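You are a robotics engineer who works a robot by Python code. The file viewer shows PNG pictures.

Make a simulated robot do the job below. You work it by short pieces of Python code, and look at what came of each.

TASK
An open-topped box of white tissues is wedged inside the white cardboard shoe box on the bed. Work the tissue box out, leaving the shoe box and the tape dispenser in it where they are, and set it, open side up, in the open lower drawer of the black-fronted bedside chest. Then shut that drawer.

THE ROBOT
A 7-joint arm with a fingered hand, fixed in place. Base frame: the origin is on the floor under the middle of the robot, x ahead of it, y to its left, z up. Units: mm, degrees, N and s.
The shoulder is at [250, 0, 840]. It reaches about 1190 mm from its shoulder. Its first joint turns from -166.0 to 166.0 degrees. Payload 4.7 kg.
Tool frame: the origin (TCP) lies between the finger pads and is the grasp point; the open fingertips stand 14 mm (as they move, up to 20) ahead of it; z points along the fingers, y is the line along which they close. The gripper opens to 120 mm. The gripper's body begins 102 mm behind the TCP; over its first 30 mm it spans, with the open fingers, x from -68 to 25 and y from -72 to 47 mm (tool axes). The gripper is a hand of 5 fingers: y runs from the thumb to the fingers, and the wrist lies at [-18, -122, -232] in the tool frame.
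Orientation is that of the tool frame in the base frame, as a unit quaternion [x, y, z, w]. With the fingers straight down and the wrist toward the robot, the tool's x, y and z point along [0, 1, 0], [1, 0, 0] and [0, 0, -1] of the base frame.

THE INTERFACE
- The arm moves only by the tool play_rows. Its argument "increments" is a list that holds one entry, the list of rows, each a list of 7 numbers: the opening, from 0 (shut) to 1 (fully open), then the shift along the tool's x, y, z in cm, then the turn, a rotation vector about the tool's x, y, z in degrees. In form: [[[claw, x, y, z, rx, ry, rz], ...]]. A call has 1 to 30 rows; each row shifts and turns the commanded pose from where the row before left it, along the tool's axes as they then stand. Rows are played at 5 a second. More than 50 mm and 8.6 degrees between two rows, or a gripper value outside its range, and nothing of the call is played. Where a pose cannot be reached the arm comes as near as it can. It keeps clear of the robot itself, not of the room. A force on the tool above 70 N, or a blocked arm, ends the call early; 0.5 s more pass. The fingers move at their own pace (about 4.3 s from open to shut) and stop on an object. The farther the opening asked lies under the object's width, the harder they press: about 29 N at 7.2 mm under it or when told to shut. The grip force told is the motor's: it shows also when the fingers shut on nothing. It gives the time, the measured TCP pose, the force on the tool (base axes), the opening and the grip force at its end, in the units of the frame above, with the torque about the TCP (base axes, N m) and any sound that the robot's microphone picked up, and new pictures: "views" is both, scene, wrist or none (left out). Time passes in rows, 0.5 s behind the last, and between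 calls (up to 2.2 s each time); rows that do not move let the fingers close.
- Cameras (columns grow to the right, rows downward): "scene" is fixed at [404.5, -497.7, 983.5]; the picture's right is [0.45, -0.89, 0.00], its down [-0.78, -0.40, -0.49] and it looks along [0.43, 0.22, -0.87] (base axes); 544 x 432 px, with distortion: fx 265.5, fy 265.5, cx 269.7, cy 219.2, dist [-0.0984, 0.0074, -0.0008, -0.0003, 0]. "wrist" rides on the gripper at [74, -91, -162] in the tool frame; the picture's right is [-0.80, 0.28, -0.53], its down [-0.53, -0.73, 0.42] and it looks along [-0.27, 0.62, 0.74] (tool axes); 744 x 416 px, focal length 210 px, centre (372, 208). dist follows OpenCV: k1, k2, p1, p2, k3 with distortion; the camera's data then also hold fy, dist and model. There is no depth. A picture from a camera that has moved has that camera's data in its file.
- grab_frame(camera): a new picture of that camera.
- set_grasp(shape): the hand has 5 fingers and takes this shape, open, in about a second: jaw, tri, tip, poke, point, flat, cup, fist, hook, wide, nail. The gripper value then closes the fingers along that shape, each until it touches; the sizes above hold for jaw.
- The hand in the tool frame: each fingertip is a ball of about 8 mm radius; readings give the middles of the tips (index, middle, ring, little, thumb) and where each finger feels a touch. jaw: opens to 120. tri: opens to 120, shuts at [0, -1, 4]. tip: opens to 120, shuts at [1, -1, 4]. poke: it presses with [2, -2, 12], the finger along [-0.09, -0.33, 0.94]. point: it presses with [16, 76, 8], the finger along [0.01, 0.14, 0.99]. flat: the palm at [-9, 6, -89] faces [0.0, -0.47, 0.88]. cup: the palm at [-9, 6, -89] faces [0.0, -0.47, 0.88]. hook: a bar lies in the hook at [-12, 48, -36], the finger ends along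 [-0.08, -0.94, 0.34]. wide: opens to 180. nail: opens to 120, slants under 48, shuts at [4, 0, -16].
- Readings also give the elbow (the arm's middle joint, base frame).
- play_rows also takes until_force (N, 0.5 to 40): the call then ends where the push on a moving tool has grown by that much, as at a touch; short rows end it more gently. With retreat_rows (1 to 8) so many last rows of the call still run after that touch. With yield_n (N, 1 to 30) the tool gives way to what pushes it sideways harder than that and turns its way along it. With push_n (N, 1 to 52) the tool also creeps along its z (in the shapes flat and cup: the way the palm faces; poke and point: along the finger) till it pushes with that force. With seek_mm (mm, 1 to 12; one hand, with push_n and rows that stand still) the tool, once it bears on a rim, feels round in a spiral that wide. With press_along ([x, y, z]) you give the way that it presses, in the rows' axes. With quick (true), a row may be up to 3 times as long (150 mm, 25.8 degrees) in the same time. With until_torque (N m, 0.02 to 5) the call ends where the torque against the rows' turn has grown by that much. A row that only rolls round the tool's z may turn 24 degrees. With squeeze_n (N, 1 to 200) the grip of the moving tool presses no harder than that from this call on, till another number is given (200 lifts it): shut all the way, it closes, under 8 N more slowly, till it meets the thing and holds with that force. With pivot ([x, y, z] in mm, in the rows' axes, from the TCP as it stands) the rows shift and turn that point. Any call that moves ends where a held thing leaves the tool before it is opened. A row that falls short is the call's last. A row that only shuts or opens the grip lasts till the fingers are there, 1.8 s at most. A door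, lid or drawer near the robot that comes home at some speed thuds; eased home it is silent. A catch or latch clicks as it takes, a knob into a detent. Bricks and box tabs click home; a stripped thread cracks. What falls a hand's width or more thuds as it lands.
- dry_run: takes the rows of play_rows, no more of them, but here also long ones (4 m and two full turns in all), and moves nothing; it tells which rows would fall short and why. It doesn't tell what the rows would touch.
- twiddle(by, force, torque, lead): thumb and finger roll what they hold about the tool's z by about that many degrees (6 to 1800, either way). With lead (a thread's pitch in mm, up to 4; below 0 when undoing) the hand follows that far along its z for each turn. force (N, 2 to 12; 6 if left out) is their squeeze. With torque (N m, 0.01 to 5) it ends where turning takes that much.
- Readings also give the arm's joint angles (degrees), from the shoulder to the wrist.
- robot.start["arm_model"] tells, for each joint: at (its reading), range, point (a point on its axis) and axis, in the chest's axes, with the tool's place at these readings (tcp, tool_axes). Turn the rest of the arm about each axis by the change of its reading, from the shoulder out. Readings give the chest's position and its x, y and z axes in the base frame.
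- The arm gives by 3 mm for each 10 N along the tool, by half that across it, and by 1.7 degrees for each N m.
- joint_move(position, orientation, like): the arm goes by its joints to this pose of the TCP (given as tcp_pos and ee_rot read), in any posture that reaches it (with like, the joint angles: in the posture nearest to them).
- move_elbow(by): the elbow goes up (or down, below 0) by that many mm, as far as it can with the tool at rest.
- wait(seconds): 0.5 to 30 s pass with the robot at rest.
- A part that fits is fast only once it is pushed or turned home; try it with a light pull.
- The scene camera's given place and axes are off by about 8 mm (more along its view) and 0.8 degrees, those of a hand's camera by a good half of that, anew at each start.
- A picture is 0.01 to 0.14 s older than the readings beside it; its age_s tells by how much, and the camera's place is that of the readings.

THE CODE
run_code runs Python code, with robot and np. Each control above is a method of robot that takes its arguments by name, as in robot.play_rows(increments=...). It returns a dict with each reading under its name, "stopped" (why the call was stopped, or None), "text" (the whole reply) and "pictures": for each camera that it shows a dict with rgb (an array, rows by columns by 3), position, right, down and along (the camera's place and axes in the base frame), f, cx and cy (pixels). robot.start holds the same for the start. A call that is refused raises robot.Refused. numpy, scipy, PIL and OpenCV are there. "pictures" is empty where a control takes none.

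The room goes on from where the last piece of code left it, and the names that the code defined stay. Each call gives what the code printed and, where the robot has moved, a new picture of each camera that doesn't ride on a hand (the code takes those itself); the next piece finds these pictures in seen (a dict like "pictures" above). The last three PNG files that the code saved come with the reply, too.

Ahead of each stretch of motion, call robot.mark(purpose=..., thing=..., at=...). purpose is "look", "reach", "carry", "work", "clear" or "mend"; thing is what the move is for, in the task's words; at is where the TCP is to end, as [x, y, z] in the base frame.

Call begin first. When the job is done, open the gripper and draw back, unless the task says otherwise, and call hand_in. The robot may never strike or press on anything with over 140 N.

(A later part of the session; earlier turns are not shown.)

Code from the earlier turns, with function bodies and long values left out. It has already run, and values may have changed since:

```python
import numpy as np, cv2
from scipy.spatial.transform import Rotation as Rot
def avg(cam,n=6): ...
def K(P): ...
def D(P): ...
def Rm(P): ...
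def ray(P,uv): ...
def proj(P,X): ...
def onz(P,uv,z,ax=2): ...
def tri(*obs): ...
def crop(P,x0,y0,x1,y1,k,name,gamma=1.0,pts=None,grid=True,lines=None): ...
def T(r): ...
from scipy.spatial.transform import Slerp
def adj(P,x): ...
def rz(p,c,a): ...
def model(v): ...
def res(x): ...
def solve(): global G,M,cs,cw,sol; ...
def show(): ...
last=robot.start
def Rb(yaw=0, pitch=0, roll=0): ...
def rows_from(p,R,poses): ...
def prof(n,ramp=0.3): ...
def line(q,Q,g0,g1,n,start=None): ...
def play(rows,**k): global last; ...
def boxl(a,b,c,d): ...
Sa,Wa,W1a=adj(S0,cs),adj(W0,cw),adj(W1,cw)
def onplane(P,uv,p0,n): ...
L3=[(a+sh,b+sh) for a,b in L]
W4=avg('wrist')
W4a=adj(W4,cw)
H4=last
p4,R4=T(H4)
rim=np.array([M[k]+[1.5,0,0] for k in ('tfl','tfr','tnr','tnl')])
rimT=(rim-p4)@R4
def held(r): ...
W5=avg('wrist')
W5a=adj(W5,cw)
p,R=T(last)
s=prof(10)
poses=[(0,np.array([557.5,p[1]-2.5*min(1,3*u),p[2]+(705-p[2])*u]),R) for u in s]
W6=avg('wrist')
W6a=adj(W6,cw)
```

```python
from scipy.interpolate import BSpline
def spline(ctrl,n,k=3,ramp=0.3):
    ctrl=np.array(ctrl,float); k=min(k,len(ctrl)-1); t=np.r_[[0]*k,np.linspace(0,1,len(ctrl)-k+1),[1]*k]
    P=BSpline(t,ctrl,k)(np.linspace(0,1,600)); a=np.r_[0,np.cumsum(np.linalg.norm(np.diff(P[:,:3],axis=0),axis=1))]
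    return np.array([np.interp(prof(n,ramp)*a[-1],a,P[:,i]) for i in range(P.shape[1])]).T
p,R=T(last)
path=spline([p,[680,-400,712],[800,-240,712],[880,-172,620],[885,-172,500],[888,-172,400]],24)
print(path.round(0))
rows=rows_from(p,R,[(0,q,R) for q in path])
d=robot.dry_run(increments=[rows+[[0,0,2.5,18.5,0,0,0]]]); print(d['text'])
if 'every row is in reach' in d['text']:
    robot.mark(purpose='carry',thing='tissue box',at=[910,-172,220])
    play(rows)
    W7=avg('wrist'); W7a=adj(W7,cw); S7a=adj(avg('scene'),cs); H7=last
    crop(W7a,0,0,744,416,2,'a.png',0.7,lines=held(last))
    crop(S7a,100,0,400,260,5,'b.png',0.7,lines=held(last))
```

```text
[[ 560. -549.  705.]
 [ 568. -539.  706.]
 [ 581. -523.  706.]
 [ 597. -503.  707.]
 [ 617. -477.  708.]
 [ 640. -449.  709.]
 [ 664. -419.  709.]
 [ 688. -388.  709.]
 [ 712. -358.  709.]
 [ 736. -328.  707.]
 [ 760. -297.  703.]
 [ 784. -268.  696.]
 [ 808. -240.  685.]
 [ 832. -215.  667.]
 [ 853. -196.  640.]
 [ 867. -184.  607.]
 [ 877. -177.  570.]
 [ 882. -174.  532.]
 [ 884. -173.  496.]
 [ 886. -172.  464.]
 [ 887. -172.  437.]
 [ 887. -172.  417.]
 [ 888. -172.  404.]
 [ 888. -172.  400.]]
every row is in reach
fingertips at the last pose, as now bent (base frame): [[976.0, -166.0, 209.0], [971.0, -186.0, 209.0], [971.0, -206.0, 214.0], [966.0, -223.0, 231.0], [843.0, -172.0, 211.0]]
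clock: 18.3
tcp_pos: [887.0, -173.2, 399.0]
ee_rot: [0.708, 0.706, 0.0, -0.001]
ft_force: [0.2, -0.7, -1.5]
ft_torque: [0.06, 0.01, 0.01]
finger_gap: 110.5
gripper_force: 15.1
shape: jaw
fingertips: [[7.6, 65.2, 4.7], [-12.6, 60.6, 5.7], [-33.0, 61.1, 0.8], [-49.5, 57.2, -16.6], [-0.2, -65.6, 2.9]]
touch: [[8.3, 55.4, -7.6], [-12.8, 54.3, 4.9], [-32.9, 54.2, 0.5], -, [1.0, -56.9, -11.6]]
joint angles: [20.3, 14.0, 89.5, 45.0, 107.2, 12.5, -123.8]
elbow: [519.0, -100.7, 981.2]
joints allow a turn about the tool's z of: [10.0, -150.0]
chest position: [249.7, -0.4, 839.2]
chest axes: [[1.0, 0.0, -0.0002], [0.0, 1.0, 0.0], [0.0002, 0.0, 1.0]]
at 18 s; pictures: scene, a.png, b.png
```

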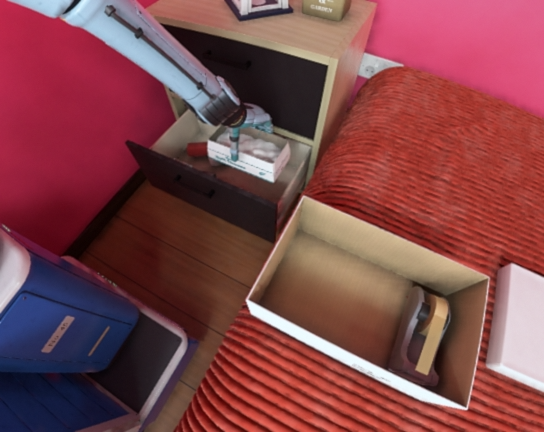

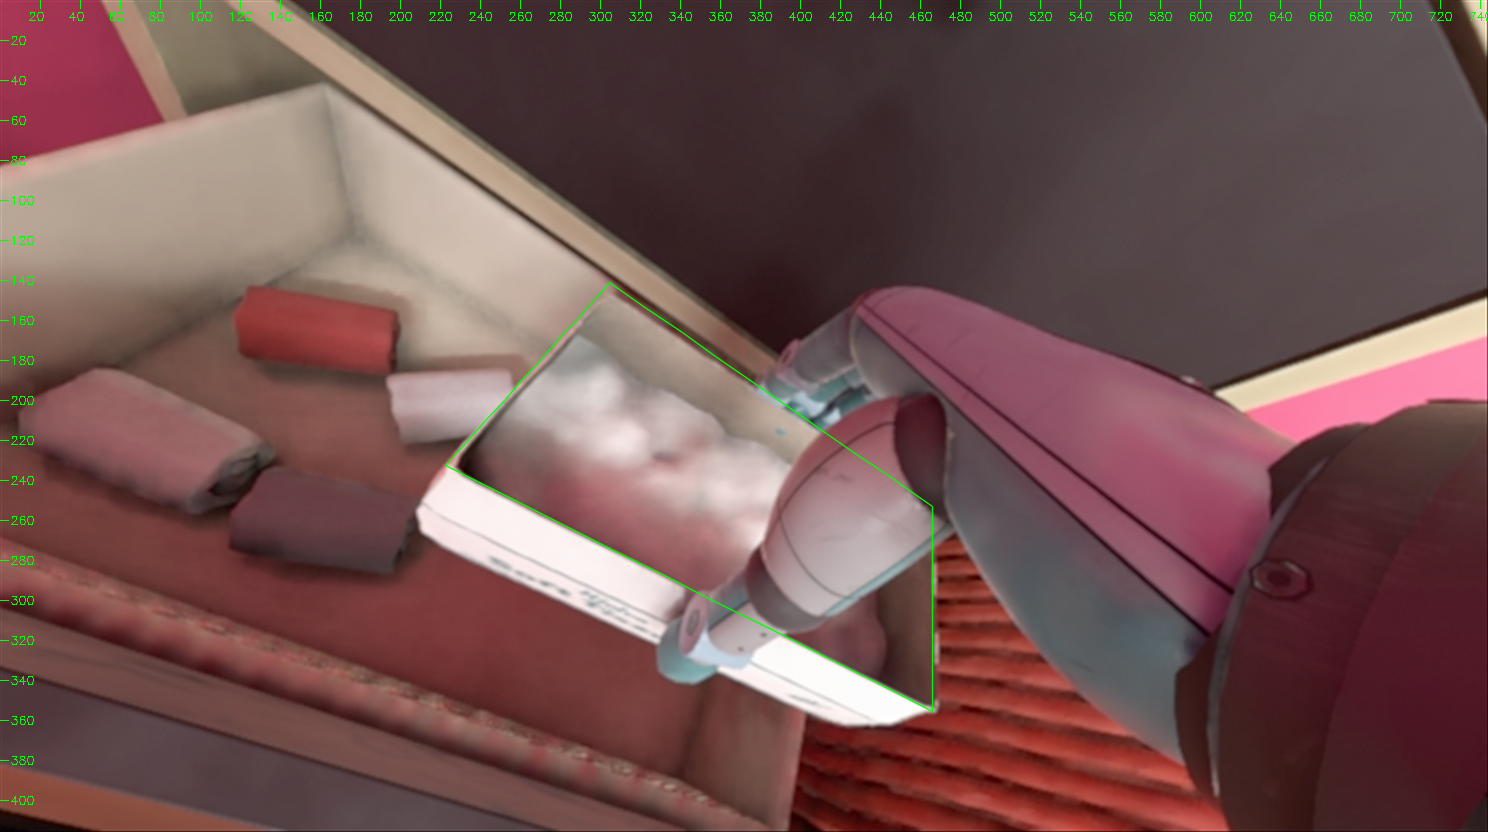

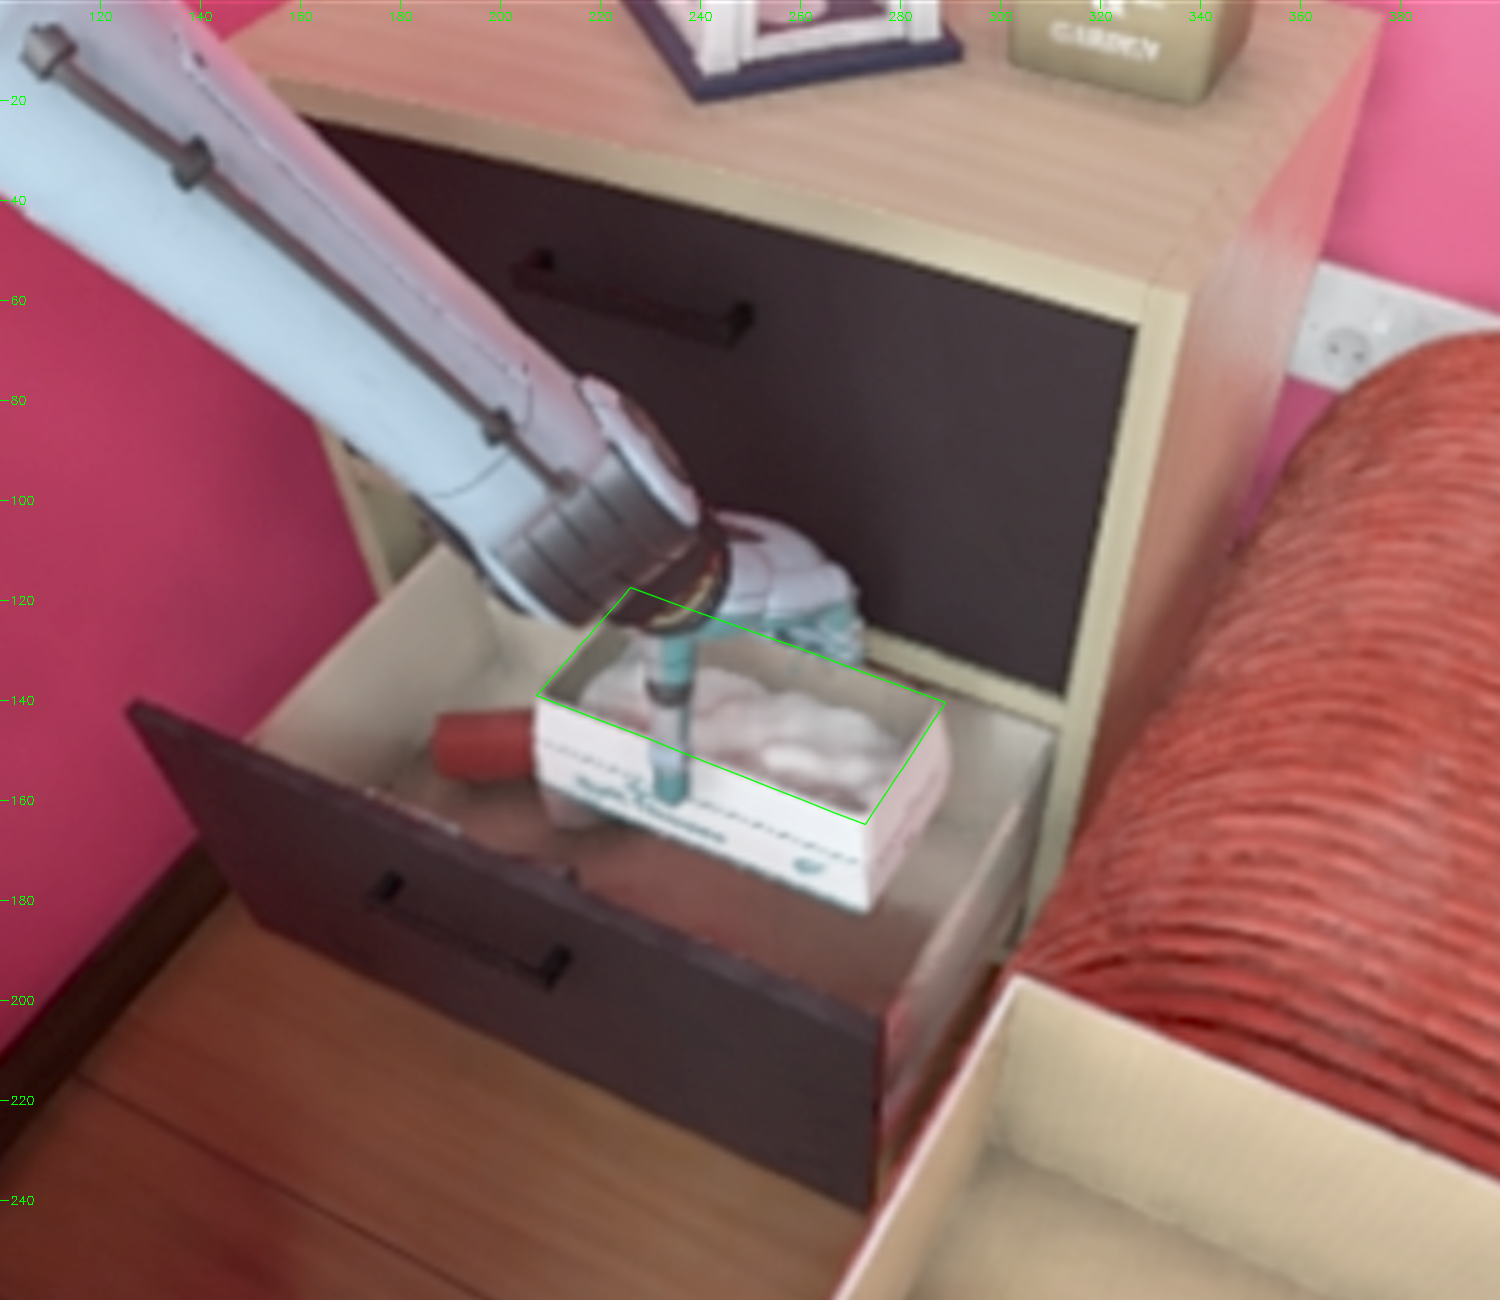

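```python
print('BL floor',tri((W7a,(177,118)),(W1a,(155.5,57.5)),(Wa,(272,146)),(Sa,(200,131))))
print('BL top',tri((W7a,(162.5,42)),(W1a,(146,8)),(Wa,(275.5,116))))
print('red',tri((W7a,(158,165)),(W1a,(145,74)),(Wa,(271.5,169.5))))
for z in (140,150,160):
    print(z,'right floor edge',onz(W7a,(346,365),z),onz(Wa,(366,235),z),'dark roll',onz(W7a,(198,287),z),onz(W7a,(209,257),z+20),'white',onz(Sa,(231.5,161),z+15),onz(Wa,(312,193),z+15))
for z in (265,275): print('right wall top',onz(W7a,(396,380),z),onz(W7a,(389,380),z))
print('panel top inner',onz(W7a,(100,365),358),onz(W7a,(50,398),358))
p,R=T(last); wr=p+R@[-18,-122,-232]; print(wr,proj(S7a,wr))
for uv in [(200,119),(208,124),(216,125),(240,100),(219,76)]:
    o,d=ray(S7a,uv); X=o+d*((wr-o)@d); print(uv,X-wr,np.linalg.norm(X-wr))
q=p+rimT[2]@R.T; print('box NR bottom',onz(S7a,(273.5,182.5),q[0]-7,0)-p)
def rect(x0,x1,y0,y1,z):
    q=[np.array(v,float) for v in [(x0,y0,z),(x1,y0,z),(x1,y1,z),(x0,y1,z)]]; return [(q[i],q[(i+1)%4]) for i in range(4)]
F=rect(850,968,-62,-294,148)
crop(W7a,60,100,480,416,3.4,'a.png',0.6,lines=F)
crop(Wa,170,80,420,300,5,'b.png',0.6,lines=F)
```

```text
BL floor (array([1058.7,  176.6,  148.7]), [0.7, 4.8, 2.2, 3.2])
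BL top (array([1083.,  198.,  269.]), [0.8, 1.6, 1.1])
red (array([954.9, 115.3, 169.2]), [1.1, 1.2, 0.3])
140 right floor edge [ 808.23 -311.62  140.  ] [ 948.26 -309.99  140.  ] dark roll [829.89 -38.6  140.  ] [868.77 -26.6  160.  ] white [971.59 -37.95 155.  ] [971.84 -40.88 155.  ]
150 right floor edge [ 807.91 -306.6   150.  ] [ 941.84 -306.17  150.  ] dark roll [829.06 -40.12 150.  ] [866.91 -28.5  170.  ] white [964.73 -43.5  165.  ] [964.93 -40.95 165.  ]
160 right floor edge [ 807.6  -301.58  160.  ] [ 935.42 -302.36  160.  ] dark roll [828.23 -41.65 160.  ] [865.06 -30.4  180.  ] white [957.87 -49.06 175.  ] [958.02 -41.01 175.  ]
right wall top [ 809.14 -327.85  265.  ] [ 806.3  -316.55  265.  ]
right wall top [ 808.66 -320.13  275.  ] [ 805.92 -309.21  275.  ]
panel top inner [761.51 -58.29 358.  ] [746.02 -51.44 358.  ]
[ 765.28 -191.18  631.15] [[215.4  101.14]]
(200, 119) [-39.56  15.51 -20.8 ] 47.31106789285893
(208, 124) [-36.28   0.37 -30.65] 47.49319557669428
(216, 125) [-28.21 -13.18 -34.47] 46.45516146362278
(240, 100) [ 26.79 -41.53  -1.68] 49.450013172649356
(219, 76) [28.28  2.85 38.29] 47.69170471806569
box NR bottom [ -56.54 -121.02  -59.25]
at 18 s; pictures: a.png, b.png
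```

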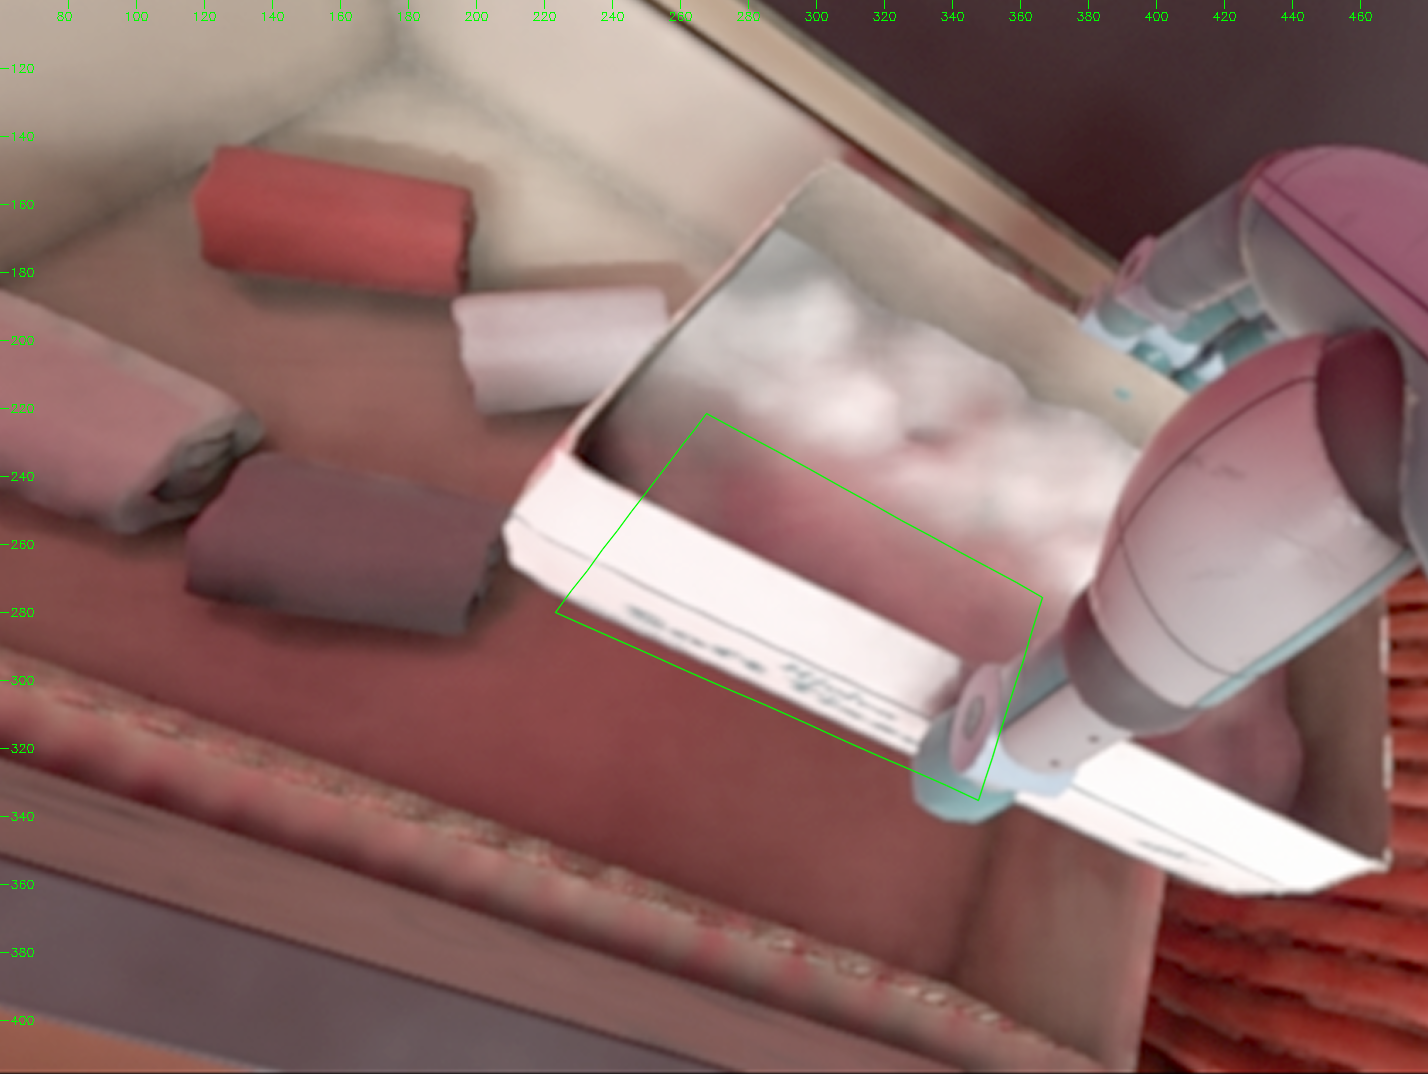

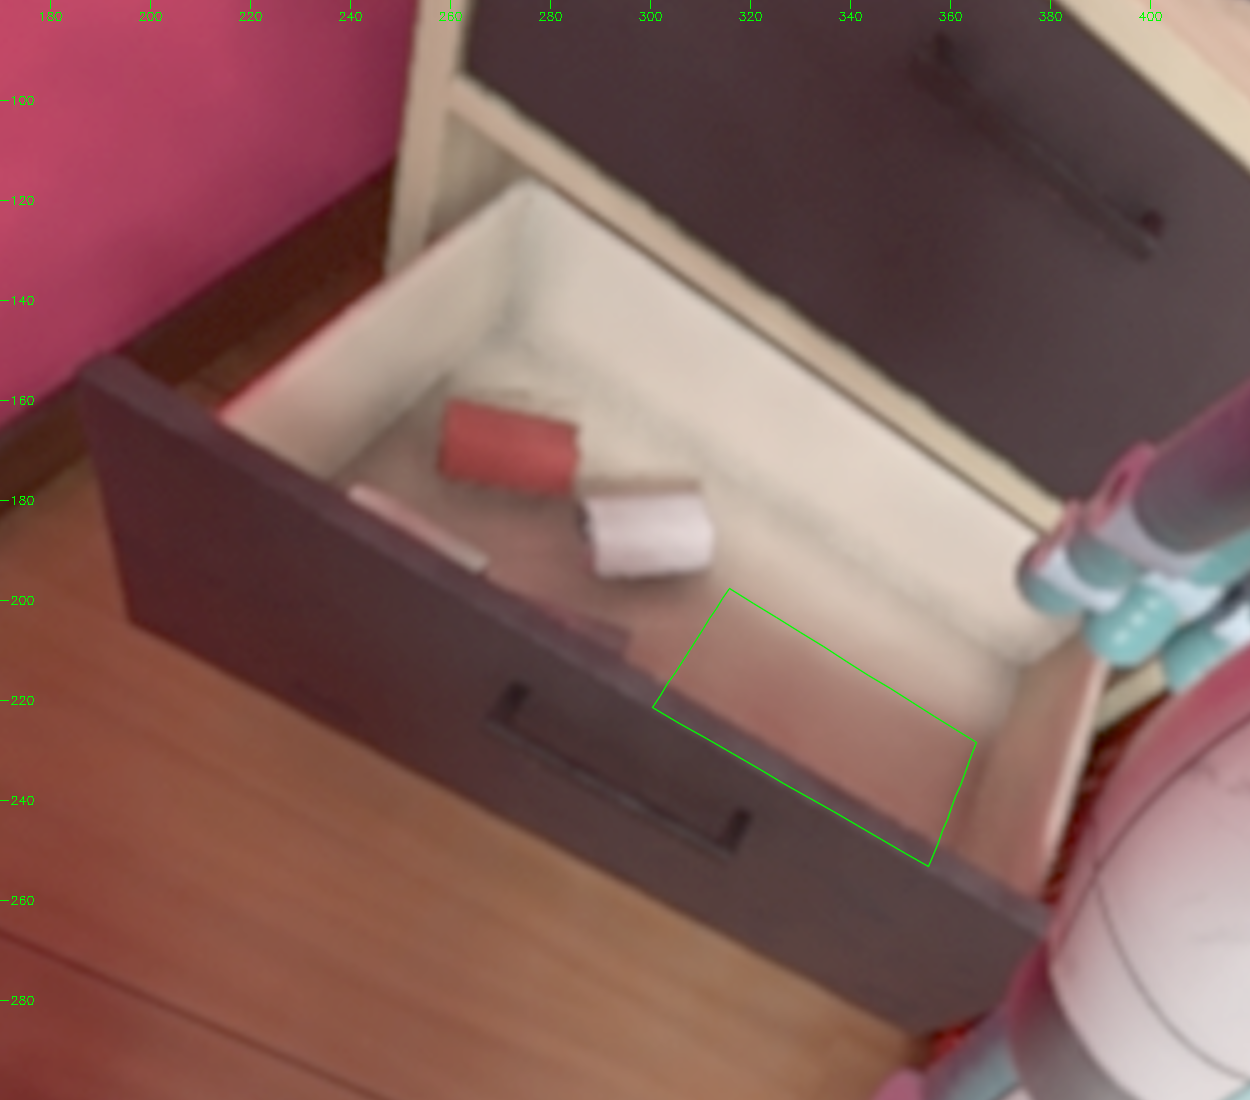

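```python
robot.mark(purpose='carry',thing='tissue box',at=[912,-169,211])
p,R=T(last)
path=spline([p,[895,-170,350],[912,-169,300],[912,-169,234]],9)
play(rows_from(p,R,[(0,q,R) for q in path]))
if np.linalg.norm(last['ft_force'])<4 and not last['stopped']:
    play([[0,0,0,0.4,0,0,0]]*10,until_force=3)
W8=avg('wrist'); W8a=adj(W8,cw); S8a=adj(avg('scene'),cs); H8=last
crop(W8a,0,0,744,416,2,'a.png',0.7,lines=held(last))
crop(S8a,100,60,360,260,5,'b.png',0.7,lines=held(last))
```

```text
clock: 20.6
tcp_pos: [911.2, -168.6, 234.0]
ee_rot: [0.708, 0.706, 0.0, -0.001]
ft_force: [-0.4, -0.9, -2.1]
ft_torque: [0.04, 0.02, 0.02]
finger_gap: 111.1
gripper_force: 15.0
shape: jaw
fingertips: [[7.6, 65.2, 4.7], [-12.6, 60.6, 5.7], [-33.0, 61.1, 0.8], [-49.5, 57.2, -16.6], [1.4, -67.5, 2.7]]
touch: [[8.4, 54.2, -8.0], [-13.7, 53.9, 5.5], [-33.3, 54.9, 1.2], -, [1.0, -57.2, -10.2]]
joint angles: [19.1, 43.8, 85.6, 22.8, 123.4, 13.4, -139.3]
elbow: [562.6, -105.9, 829.9]
joints allow a turn about the tool's z of: [10.0, -150.0]
chest position: [249.7, -0.4, 839.2]
chest axes: [[1.0, 0.0, -0.0002], [0.0, 1.0, 0.0001], [0.0002, -0.0001, 1.0]]
clock: 23.2
tcp_pos: [911.3, -167.5, 201.8]
ee_rot: [0.708, 0.706, 0.001, 0.0]
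ft_force: [-0.2, 0.0, -2.3]
ft_torque: [0.03, 0.0, -0.01]
finger_gap: 110.4
gripper_force: 14.8
shape: jaw
fingertips: [[6.5, 63.9, 5.7], [-13.1, 60.9, 5.5], [-33.0, 61.1, 0.8], [-51.4, 57.1, -18.1], [0.1, -66.5, 2.8]]
touch: [[7.9, 55.0, -8.6], [-13.7, 53.6, 5.0], [-33.5, 53.8, 1.1], -, [1.1, -56.7, -11.3]]
joint angles: [19.0, 50.0, 83.5, 19.3, 126.2, 13.9, -142.1]
elbow: [565.1, -108.0, 798.9]
joints allow a turn about the tool's z of: [10.0, -150.0]
chest position: [249.7, -0.4, 839.2]
chest axes: [[1.0, 0.0, -0.0002], [0.0, 1.0, 0.0001], [0.0002, -0.0001, 1.0]]
stopped in row 10: the force on the tool changed by as much as was asked; the commanded pose now lies on the row's line, as far along as the tool got
at 23 s; pictures: scene, a.png, b.png
```

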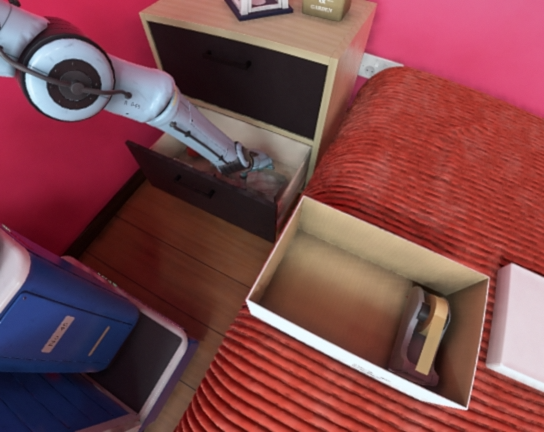

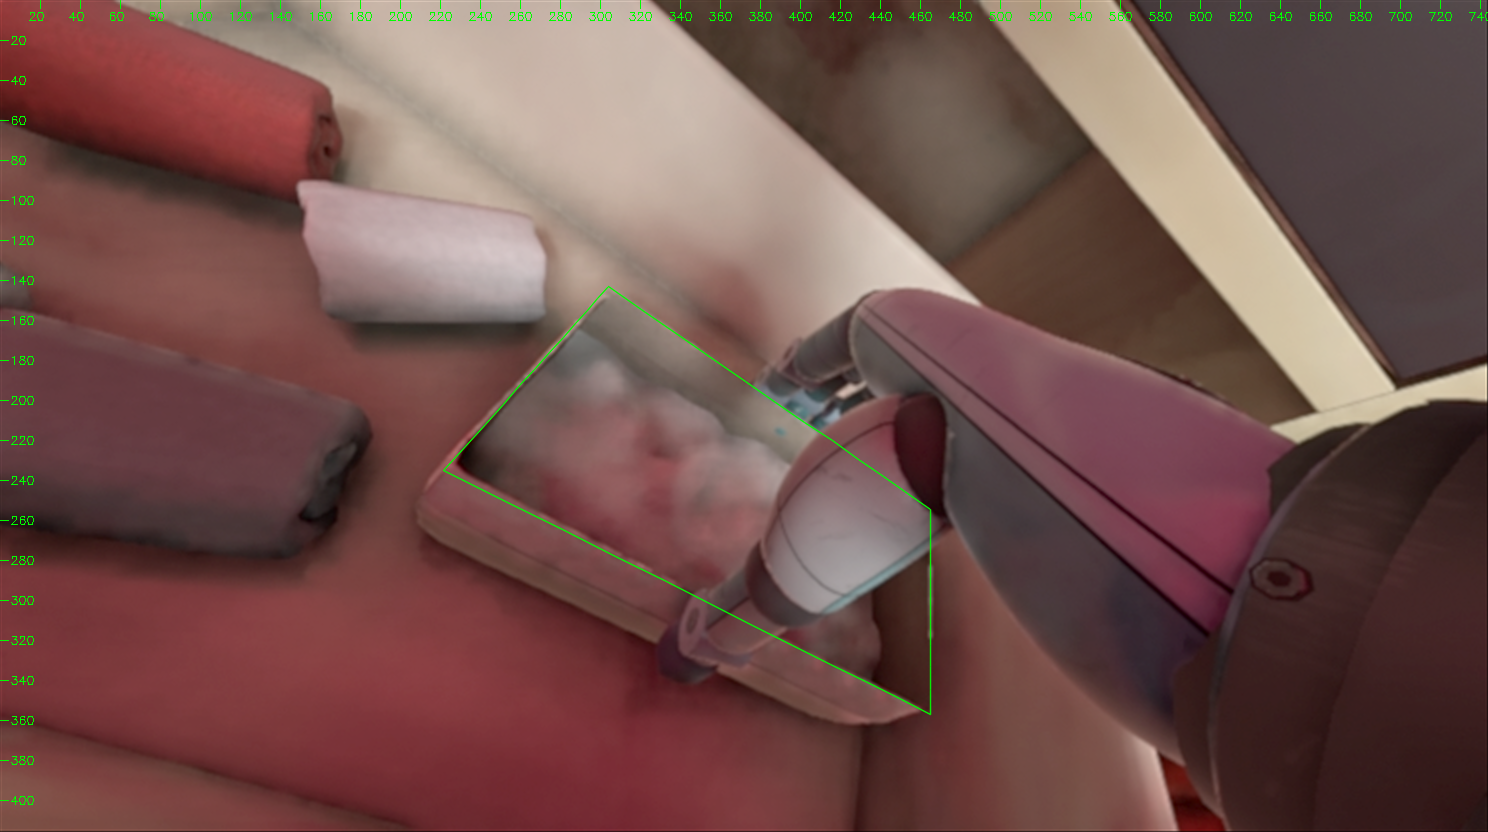

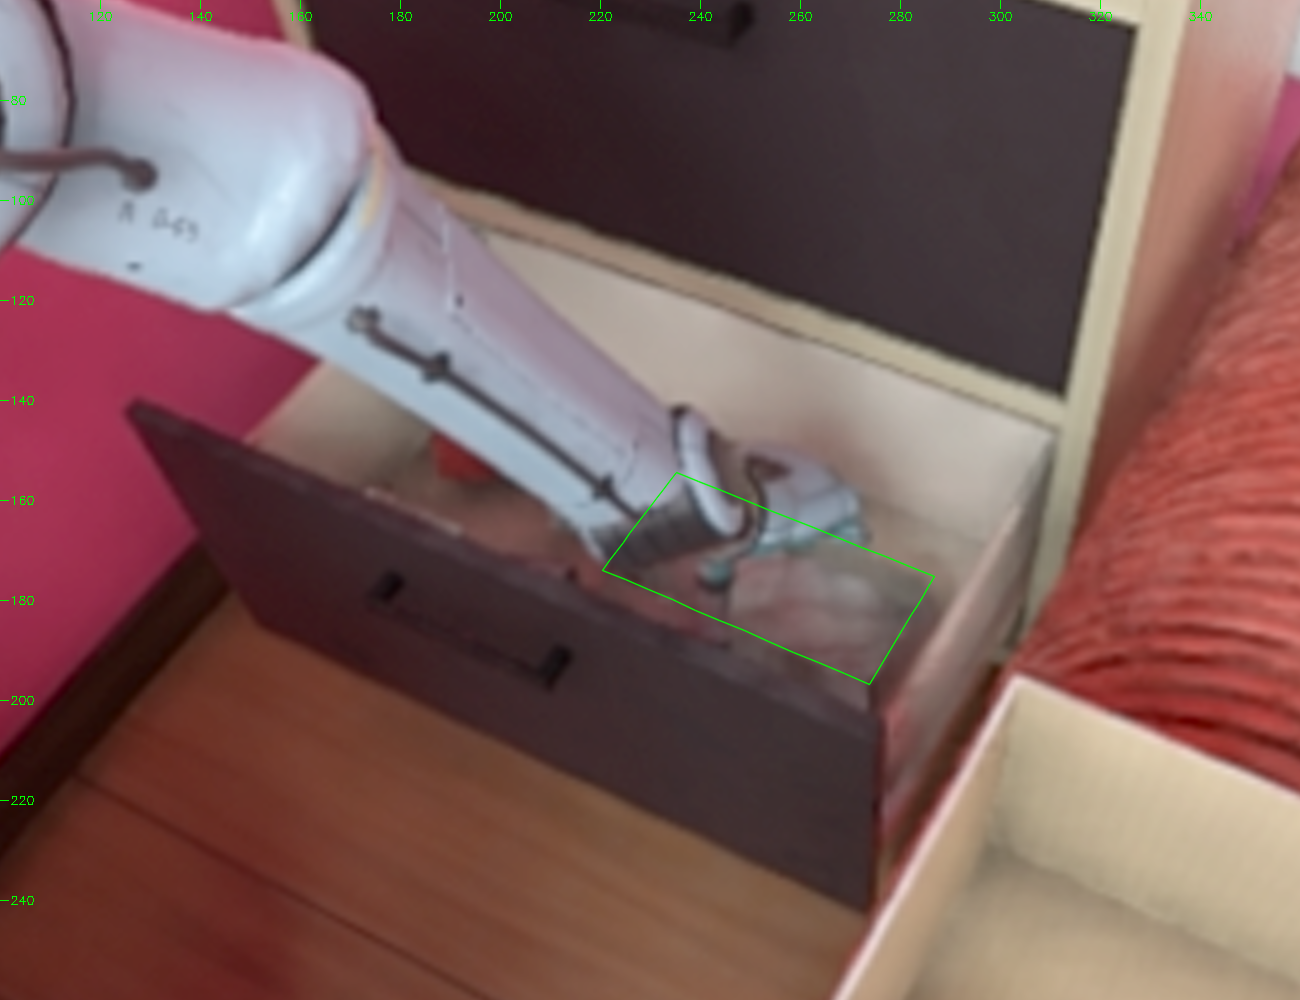

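```python
print('base corner',[onz(Sa,(187,340),z).round(0) for z in (200,250,300)],'torso',[onz(Sa,(138,315),z).round(0) for z in (250,300)])
p,R=T(last)
def plan(yc,yaw,pitch,n=24):
    Q=Rb(yaw,pitch); tip=np.array([-12.6,68.3,4.5])
    pre=np.array([744-8-22,yc,330.])-Q@tip
    c=[[*p,0],[p[0],p[1],280,0],[890,p[1],400,0.0],[790,(2*p[1]+pre[1])/3,425,0.35],[pre[0]-8,pre[1],425,0.9],[pre[0]-22,pre[1],330,1],[*pre,1]]
    path=spline(c,n); sl=Slerp([0,1],Rot.from_matrix([R,Q]))
    return [(1,q[:3],sl(np.clip(q[3],0,1)).as_matrix()) for q in path],pre,Q
for a in [(-66,8,35),(-66,8,28),(-190,5,35)]:
    poses,pre,Q=plan(*a)
    d=robot.dry_run(increments=[rows_from(p,R,poses+[(1,pre+[dx,0,0],Q) for dx in (70,140,210,290)])]); print(a,pre,d['text'])
poses,pre,Q=plan(-66,8,35)
for g,q,Qq in poses:
    t=q+np.array([[0,-69,3.5],[-13,68,5],[-13,77,-15]])@Qq.T; print(q.round(0),t[:,[0,2]].round(0).tolist())
```

```text
base corner [array([ 345., -276.,  200.]), array([ 349., -290.,  250.]), array([ 353., -304.,  300.])] torso [array([ 336., -137.,  250.]), array([ 341., -161.,  300.])]
(-66, 8, 35) [654.29 -61.67 294.51] would fall short: row 15, 16, 17, 18, 19, 20, 21, 22, 23, 24, 25, 26, 27 (row 15: joint 3, 7 at its end (1 is at the shoulder); short by 20.0 mm and 3.0 degrees; another posture of the arm reaches the last pose)
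fingertips at the last pose, as now bent (base frame): [[998.0, -48.0, 326.0], [999.0, -68.0, 324.0], [999.0, -88.0, 327.0], [989.0, -108.0, 341.0], [892.0, -70.0, 253.0]]
(-66, 8, 28) [650.44 -62.21 301.91] would fall short: row 16, 17, 18, 19, 20, 21, 22, 23, 24, 25, 26, 27 (row 16: joint 3, 7 at its end (1 is at the shoulder); short by 29.0 mm and 3.0 degrees; another posture of the arm reaches the last pose)
fingertips at the last pose, as now bent (base frame): [[998.0, -48.0, 326.0], [998.0, -68.0, 325.0], [999.0, -88.0, 328.0], [990.0, -108.0, 344.0], [884.0, -71.0, 267.0]]
(-190, 5, 35) [ 654.6  -182.55  294.51] would fall short: row 16, 17, 18, 19, 20, 21, 22, 23, 24, 25, 26 (row 16: joint 3, 7 at its end (1 is at the shoulder); short by 19.0 mm and 3.0 degrees; another posture of the arm reaches the last pose)
fingertips at the last pose, as now bent (base frame): [[999.0, -172.0, 326.0], [998.0, -192.0, 324.0], [998.0, -212.0, 328.0], [986.0, -231.0, 341.0], [892.0, -188.0, 254.0]]
[ 911. -167.  205.] [[842.0, 201.0], [979.0, 200.0], [988.0, 220.0]]
[ 911. -167.  214.] [[842.0, 211.0], [979.0, 209.0], [988.0, 229.0]]
[ 911. -167.  229.] [[842.0, 226.0], [979.0, 224.0], [988.0, 244.0]]
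[ 910. -167.  249.] [[841.0, 246.0], [978.0, 244.0], [987.0, 264.0]]
[ 908. -167.  273.] [[839.0, 270.0], [976.0, 268.0], [985.0, 288.0]]
[ 904. -167.  300.] [[835.0, 296.0], [972.0, 295.0], [981.0, 315.0]]
[ 898. -166.  328.] [[829.0, 324.0], [966.0, 324.0], [975.0, 344.0]]
[ 889. -164.  355.] [[820.0, 350.0], [957.0, 352.0], [965.0, 372.0]]
[ 875. -160.  380.] [[806.0, 374.0], [943.0, 378.0], [951.0, 398.0]]
[ 854. -154.  400.] [[786.0, 391.0], [923.0, 400.0], [930.0, 421.0]]
[ 830. -145.  412.] [[762.0, 399.0], [898.0, 416.0], [904.0, 437.0]]
[ 803. -135.  418.] [[736.0, 402.0], [872.0, 426.0], [877.0, 447.0]]
[ 777. -124.  421.] [[711.0, 401.0], [845.0, 433.0], [849.0, 455.0]]
[ 751. -112.  423.] [[686.0, 399.0], [818.0, 439.0], [820.0, 460.0]]
[ 724. -100.  422.] [[661.0, 394.0], [790.0, 442.0], [792.0, 464.0]]
[698. -88. 417.] [[637.0, 385.0], [763.0, 441.0], [763.0, 463.0]]
[674. -77. 407.] [[615.0, 371.0], [737.0, 434.0], [736.0, 456.0]]
[655. -68. 388.] [[598.0, 349.0], [717.0, 418.0], [714.0, 440.0]]
[644. -64. 363.] [[589.0, 323.0], [705.0, 396.0], [702.0, 418.0]]
[641. -62. 340.] [[587.0, 298.0], [702.0, 374.0], [698.0, 395.0]]
[644. -62. 320.] [[590.0, 278.0], [704.0, 354.0], [700.0, 376.0]]
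[649. -62. 306.] [[594.0, 263.0], [708.0, 340.0], [704.0, 362.0]]
[653. -62. 297.] [[599.0, 255.0], [712.0, 332.0], [708.0, 354.0]]
[654. -62. 295.] [[600.0, 252.0], [714.0, 329.0], [710.0, 351.0]]
at 23 s; pictures: scene
```

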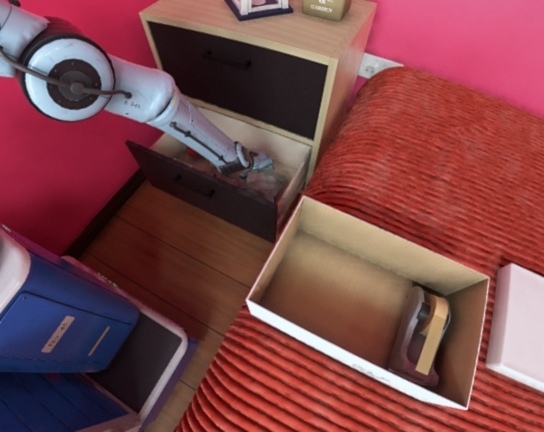

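```python
ax7=np.array([0,0.6018,0.7987])
def plan(yc,zc,yaw,pitch,roll,n=24):
    Q=Rb(yaw,pitch)@Rot.from_rotvec(np.radians(roll)*ax7).as_matrix(); tip=np.array([-12.6,68.3,4.5])
    pre=np.array([744-8-22,yc,zc])-Q@tip
    c=[[*p,0],[p[0],p[1],280,0],[890,p[1],400,0.0],[790,(2*p[1]+pre[1])/3,425,0.35],[pre[0]-8,pre[1],425,0.9],[pre[0]-18,pre[1],pre[2]+40,1],[*pre,1]]
    path=spline(c,n); sl=Slerp([0,1],Rot.from_matrix([R,Q]))
    return [(1,q[:3],sl(np.clip(q[3],0,1)).as_matrix()) for q in path],pre,Q
pts=np.array([[6.9,68.5,4.5],[-12.6,68,4.8],[-33.1,68.8,.2],[-50.6,66.7,-22.4],[.8,-68.7,3.5],[-13,77,-15],[-18,-122,-232]])
for a in [(-190,300,0,10,0),(-190,300,0,20,0),(-66,330,0,20,0),(-66,332,5,35,20),(-66,332,5,35,35),(-190,310,5,35,20),(-190,310,5,35,35),(-190,310,8,40,35)]:
    poses,pre,Q=plan(*a)
    d=robot.dry_run(increments=[rows_from(p,R,poses+[(1,pre+[dx,0,0],Q) for dx in (70,140,210,290)])]); print(a,pre,d['text'].split('\n')[0]); print('   ',(pre+pts@Q.T).round(0).tolist())
```

```text
(-190, 300, 0, 10, 0) [ 645.96 -177.4   292.57] would fall short: row 18, 19, 20, 21, 22, 23, 24, 25 (row 18: joint 3, 7 at its end (1 is at the shoulder); short by 11.0 mm and 1.0 degrees; another posture of the arm reaches the last pose)
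    [[714.0, -170.0, 300.0], [714.0, -190.0, 300.0], [714.0, -210.0, 304.0], [708.0, -228.0, 326.0], [579.0, -177.0, 277.0], [719.0, -190.0, 321.0], [486.0, -195.0, 500.0]]
(-190, 300, 0, 20, 0) [ 648.28 -177.4   280.87] would fall short: row 17, 18, 19, 20, 21, 22, 23, 24, 25, 26 (row 17: joint 3, 7 at its end (1 is at the shoulder); short by 29.0 mm and 2.0 degrees; another posture of the arm reaches the last pose)
    [[714.0, -170.0, 300.0], [714.0, -190.0, 300.0], [713.0, -210.0, 304.0], [703.0, -228.0, 325.0], [585.0, -177.0, 254.0], [716.0, -190.0, 321.0], [454.0, -195.0, 457.0]]
(-66, 330, 0, 20, 0) [648.28 -53.4  310.87] would fall short: row 16, 17, 18, 19, 20, 21, 22, 23, 24, 25, 26, 27, 28 (row 16: joint 3, 7 at its end (1 is at the shoulder); short by 20.0 mm and 2.0 degrees; another posture of the arm reaches the last pose)
    [[714.0, -46.0, 330.0], [714.0, -66.0, 330.0], [713.0, -86.0, 334.0], [703.0, -104.0, 355.0], [585.0, -53.0, 284.0], [716.0, -66.0, 351.0], [454.0, -71.0, 487.0]]
(-66, 332, 5, 35, 20) [655.41 -41.44 303.58] every row is in reach
    [[715.0, -48.0, 338.0], [714.0, -66.0, 332.0], [712.0, -87.0, 329.0], [697.0, -108.0, 340.0], [601.0, -26.0, 265.0], [710.0, -73.0, 352.0], [423.0, -93.0, 415.0]]
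(-66, 332, 5, 35, 35) [657.31 -30.75 312.3 ] every row is in reach
    [[716.0, -50.0, 343.0], [714.0, -66.0, 332.0], [710.0, -85.0, 324.0], [693.0, -108.0, 330.0], [604.0, -2.0, 280.0], [710.0, -77.0, 350.0], [423.0, -90.0, 415.0]]
(-190, 310, 5, 35, 20) [ 655.41 -165.44  281.58] every row is in reach
    [[715.0, -172.0, 316.0], [714.0, -190.0, 310.0], [712.0, -211.0, 307.0], [697.0, -232.0, 318.0], [601.0, -150.0, 243.0], [710.0, -197.0, 330.0], [423.0, -217.0, 393.0]]
(-190, 310, 5, 35, 35) [ 657.31 -154.75  290.3 ] every row is in reach
    [[716.0, -174.0, 321.0], [714.0, -190.0, 310.0], [710.0, -209.0, 302.0], [693.0, -232.0, 308.0], [604.0, -126.0, 258.0], [710.0, -201.0, 328.0], [423.0, -214.0, 393.0]]
(-190, 310, 8, 40, 35) [ 657.45 -157.5   285.72] every row is in reach
    [[714.0, -174.0, 321.0], [714.0, -190.0, 310.0], [711.0, -209.0, 302.0], [696.0, -233.0, 306.0], [605.0, -131.0, 249.0], [709.0, -202.0, 327.0], [419.0, -230.0, 368.0]]
at 23 s; pictures: scene
```

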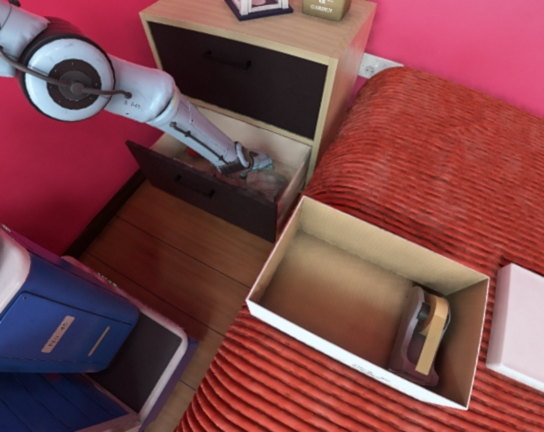

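```python
print('torso top front',[onz(Sa,(28,255),z).round(0) for z in (550,600,650)])
robot.mark(purpose='clear',thing='tissue box',at=[890,-167,400])
play([[0,0,0,0.12,0,0,0],[1,0,0,0,0,0,0],[1,0,0,0,0,0,0]])
```

```text
torso top front [array([341., -26., 550.]), array([349., -81., 600.]), array([ 357., -136.,  650.])]
clock: 24.6
tcp_pos: [911.2, -168.0, 202.1]
ee_rot: [0.709, 0.705, 0.0, 0.0]
ft_force: [1.8, 0.6, 0.9]
mean force: [0.33, 0.48, 1.06]
ft_torque: [0.02, -0.08, 0.04]
finger_gap: 113.3
gripper_force: 0.0
shape: jaw
fingertips: [[7.1, 67.1, 4.7], [-13.5, 64.9, 3.8], [-33.3, 66.3, 1.7], [-50.6, 60.5, -18.7], [1.1, -69.9, 1.9]]
touch: [[8.1, 54.2, -8.4], -, -, -, -]
joint angles: [19.0, 49.9, 83.7, 19.1, 126.2, 13.9, -142.2]
elbow: [565.1, -108.0, 798.9]
joints allow a turn about the tool's z of: [10.0, -150.0]
chest position: [249.7, -0.3, 839.2]
chest axes: [[1.0, 0.0, -0.0001], [0.0, 1.0, 0.0], [0.0001, 0.0, 1.0]]
at 25 s; pictures: scene
```

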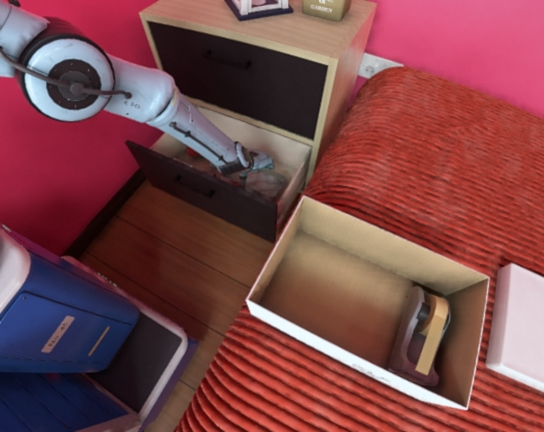

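```python
p,R=T(last)
Q=Rb(7,35)@Rot.from_rotvec(np.radians(27)*ax7).as_matrix(); tip=np.array([-12.6,68.3,4.5])
pre=np.array([744-8-20,-190,312.])-Q@tip
sl=Slerp([0,1],Rot.from_matrix([R,Q])); mid=[835,-166,412,0.2]
mk=lambda path:[(1,q[:3],sl(np.clip(q[3],0,1)).as_matrix()) for q in path]
A=mk(spline([[*p,0],[p[0]+1,p[1],280,0],[900,p[1],385,0.0],mid],12))
B=mk(spline([mid,[760,-164,432,0.5],[pre[0]-5,pre[1],420,0.92],[pre[0]-18,pre[1],pre[2]+45,1],[*pre,1]],14))
d=robot.dry_run(increments=[rows_from(p,R,A+B+[(1,pre+[dx,0,0],Q) for dx in (70,140,210,290)])]); print(pre,d['text'])
for g,q,Qq in A+B:
    t=q+np.array([[0,-69,3.5],[-33,69,0],[-13,77,-15]])@Qq.T; print(q.round(0),t[:,[0,2]].round(0).tolist())
if 'every row is in reach' in d['text']:
    robot.mark(purpose='clear',thing='tissue box',at=mid[:3])
    play(rows_from(p,R,A))
    W9a=adj(avg('wrist'),cw); S9a=adj(avg('scene'),cs)
    crop(W9a,0,0,744,416,2,'a.png',0.7,lines=held(H8))
    crop(S9a,100,60,360,260,5,'b.png',0.7,lines=held(H8))
```

```text
[ 657.16 -162.2   287.33] every row is in reach
fingertips at the last pose, as now bent (base frame): [[1005.0, -172.0, 316.0], [1003.0, -190.0, 307.0], [1001.0, -209.0, 302.0], [985.0, -230.0, 307.0], [888.0, -143.0, 250.0]]
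[ 911. -168.  208.] [[842.0, 204.0], [980.0, 208.0], [988.0, 223.0]]
[ 911. -168.  223.] [[842.0, 219.0], [980.0, 223.0], [988.0, 238.0]]
[ 910. -168.  245.] [[841.0, 241.0], [979.0, 245.0], [987.0, 260.0]]
[ 908. -168.  270.] [[839.0, 266.0], [977.0, 270.0], [985.0, 285.0]]
[ 905. -168.  294.] [[836.0, 291.0], [974.0, 295.0], [982.0, 310.0]]
[ 900. -168.  319.] [[831.0, 315.0], [968.0, 319.0], [976.0, 335.0]]
[ 893. -168.  343.] [[824.0, 338.0], [961.0, 344.0], [969.0, 359.0]]
[ 882. -167.  366.] [[814.0, 360.0], [951.0, 367.0], [959.0, 383.0]]
[ 869. -167.  386.] [[800.0, 379.0], [937.0, 389.0], [944.0, 405.0]]
[ 853. -167.  402.] [[784.0, 393.0], [921.0, 405.0], [928.0, 422.0]]
[ 840. -166.  410.] [[772.0, 399.0], [907.0, 414.0], [914.0, 432.0]]
[ 835. -166.  412.] [[767.0, 401.0], [902.0, 417.0], [909.0, 434.0]]
[ 830. -166.  413.] [[762.0, 401.0], [898.0, 419.0], [904.0, 436.0]]
[ 817. -166.  416.] [[749.0, 402.0], [883.0, 423.0], [890.0, 441.0]]
[ 796. -165.  420.] [[729.0, 403.0], [862.0, 429.0], [867.0, 448.0]]
[ 771. -164.  423.] [[705.0, 403.0], [835.0, 434.0], [840.0, 454.0]]
[ 744. -164.  424.] [[680.0, 400.0], [808.0, 436.0], [812.0, 458.0]]
[ 718. -163.  420.] [[656.0, 393.0], [780.0, 435.0], [783.0, 457.0]]
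[ 693. -163.  412.] [[633.0, 382.0], [754.0, 428.0], [756.0, 451.0]]
[ 672. -163.  397.] [[613.0, 365.0], [731.0, 415.0], [731.0, 438.0]]
[ 656. -162.  376.] [[599.0, 342.0], [714.0, 395.0], [714.0, 419.0]]
[ 648. -162.  351.] [[592.0, 316.0], [705.0, 371.0], [705.0, 394.0]]
[ 648. -162.  326.] [[592.0, 290.0], [704.0, 346.0], [703.0, 369.0]]
[ 651. -162.  305.] [[596.0, 269.0], [708.0, 325.0], [707.0, 349.0]]
[ 655. -162.  292.] [[600.0, 255.0], [712.0, 312.0], [711.0, 335.0]]
[ 657. -162.  287.] [[602.0, 251.0], [713.0, 307.0], [712.0, 331.0]]
clock: 29.9
tcp_pos: [834.9, -165.5, 409.8]
ee_rot: [0.718, 0.692, 0.07, 0.01]
ft_force: [-1.0, 0.0, 0.1]
ft_torque: [0.0, 0.0, 0.0]
finger_gap: 114.2
gripper_force: 0.0
shape: jaw
fingertips: [[7.1, 67.1, 4.7], [-12.6, 67.7, 4.1], [-32.2, 68.6, -0.3], [-51.1, 67.1, -22.6], [0.4, -68.7, 2.1]]
joint angles: [24.4, 10.4, 85.9, 62.3, 133.1, 26.2, -150.0]
elbow: [506.9, -114.2, 1009.9]
joints allow a turn about the tool's z of: [10.0, -140.0]
chest position: [249.7, -0.3, 839.2]
chest axes: [[1.0, 0.0, -0.0001], [0.0, 1.0, 0.0], [0.0001, 0.0, 1.0]]
at 30 s; pictures: scene, a.png, b.png
```

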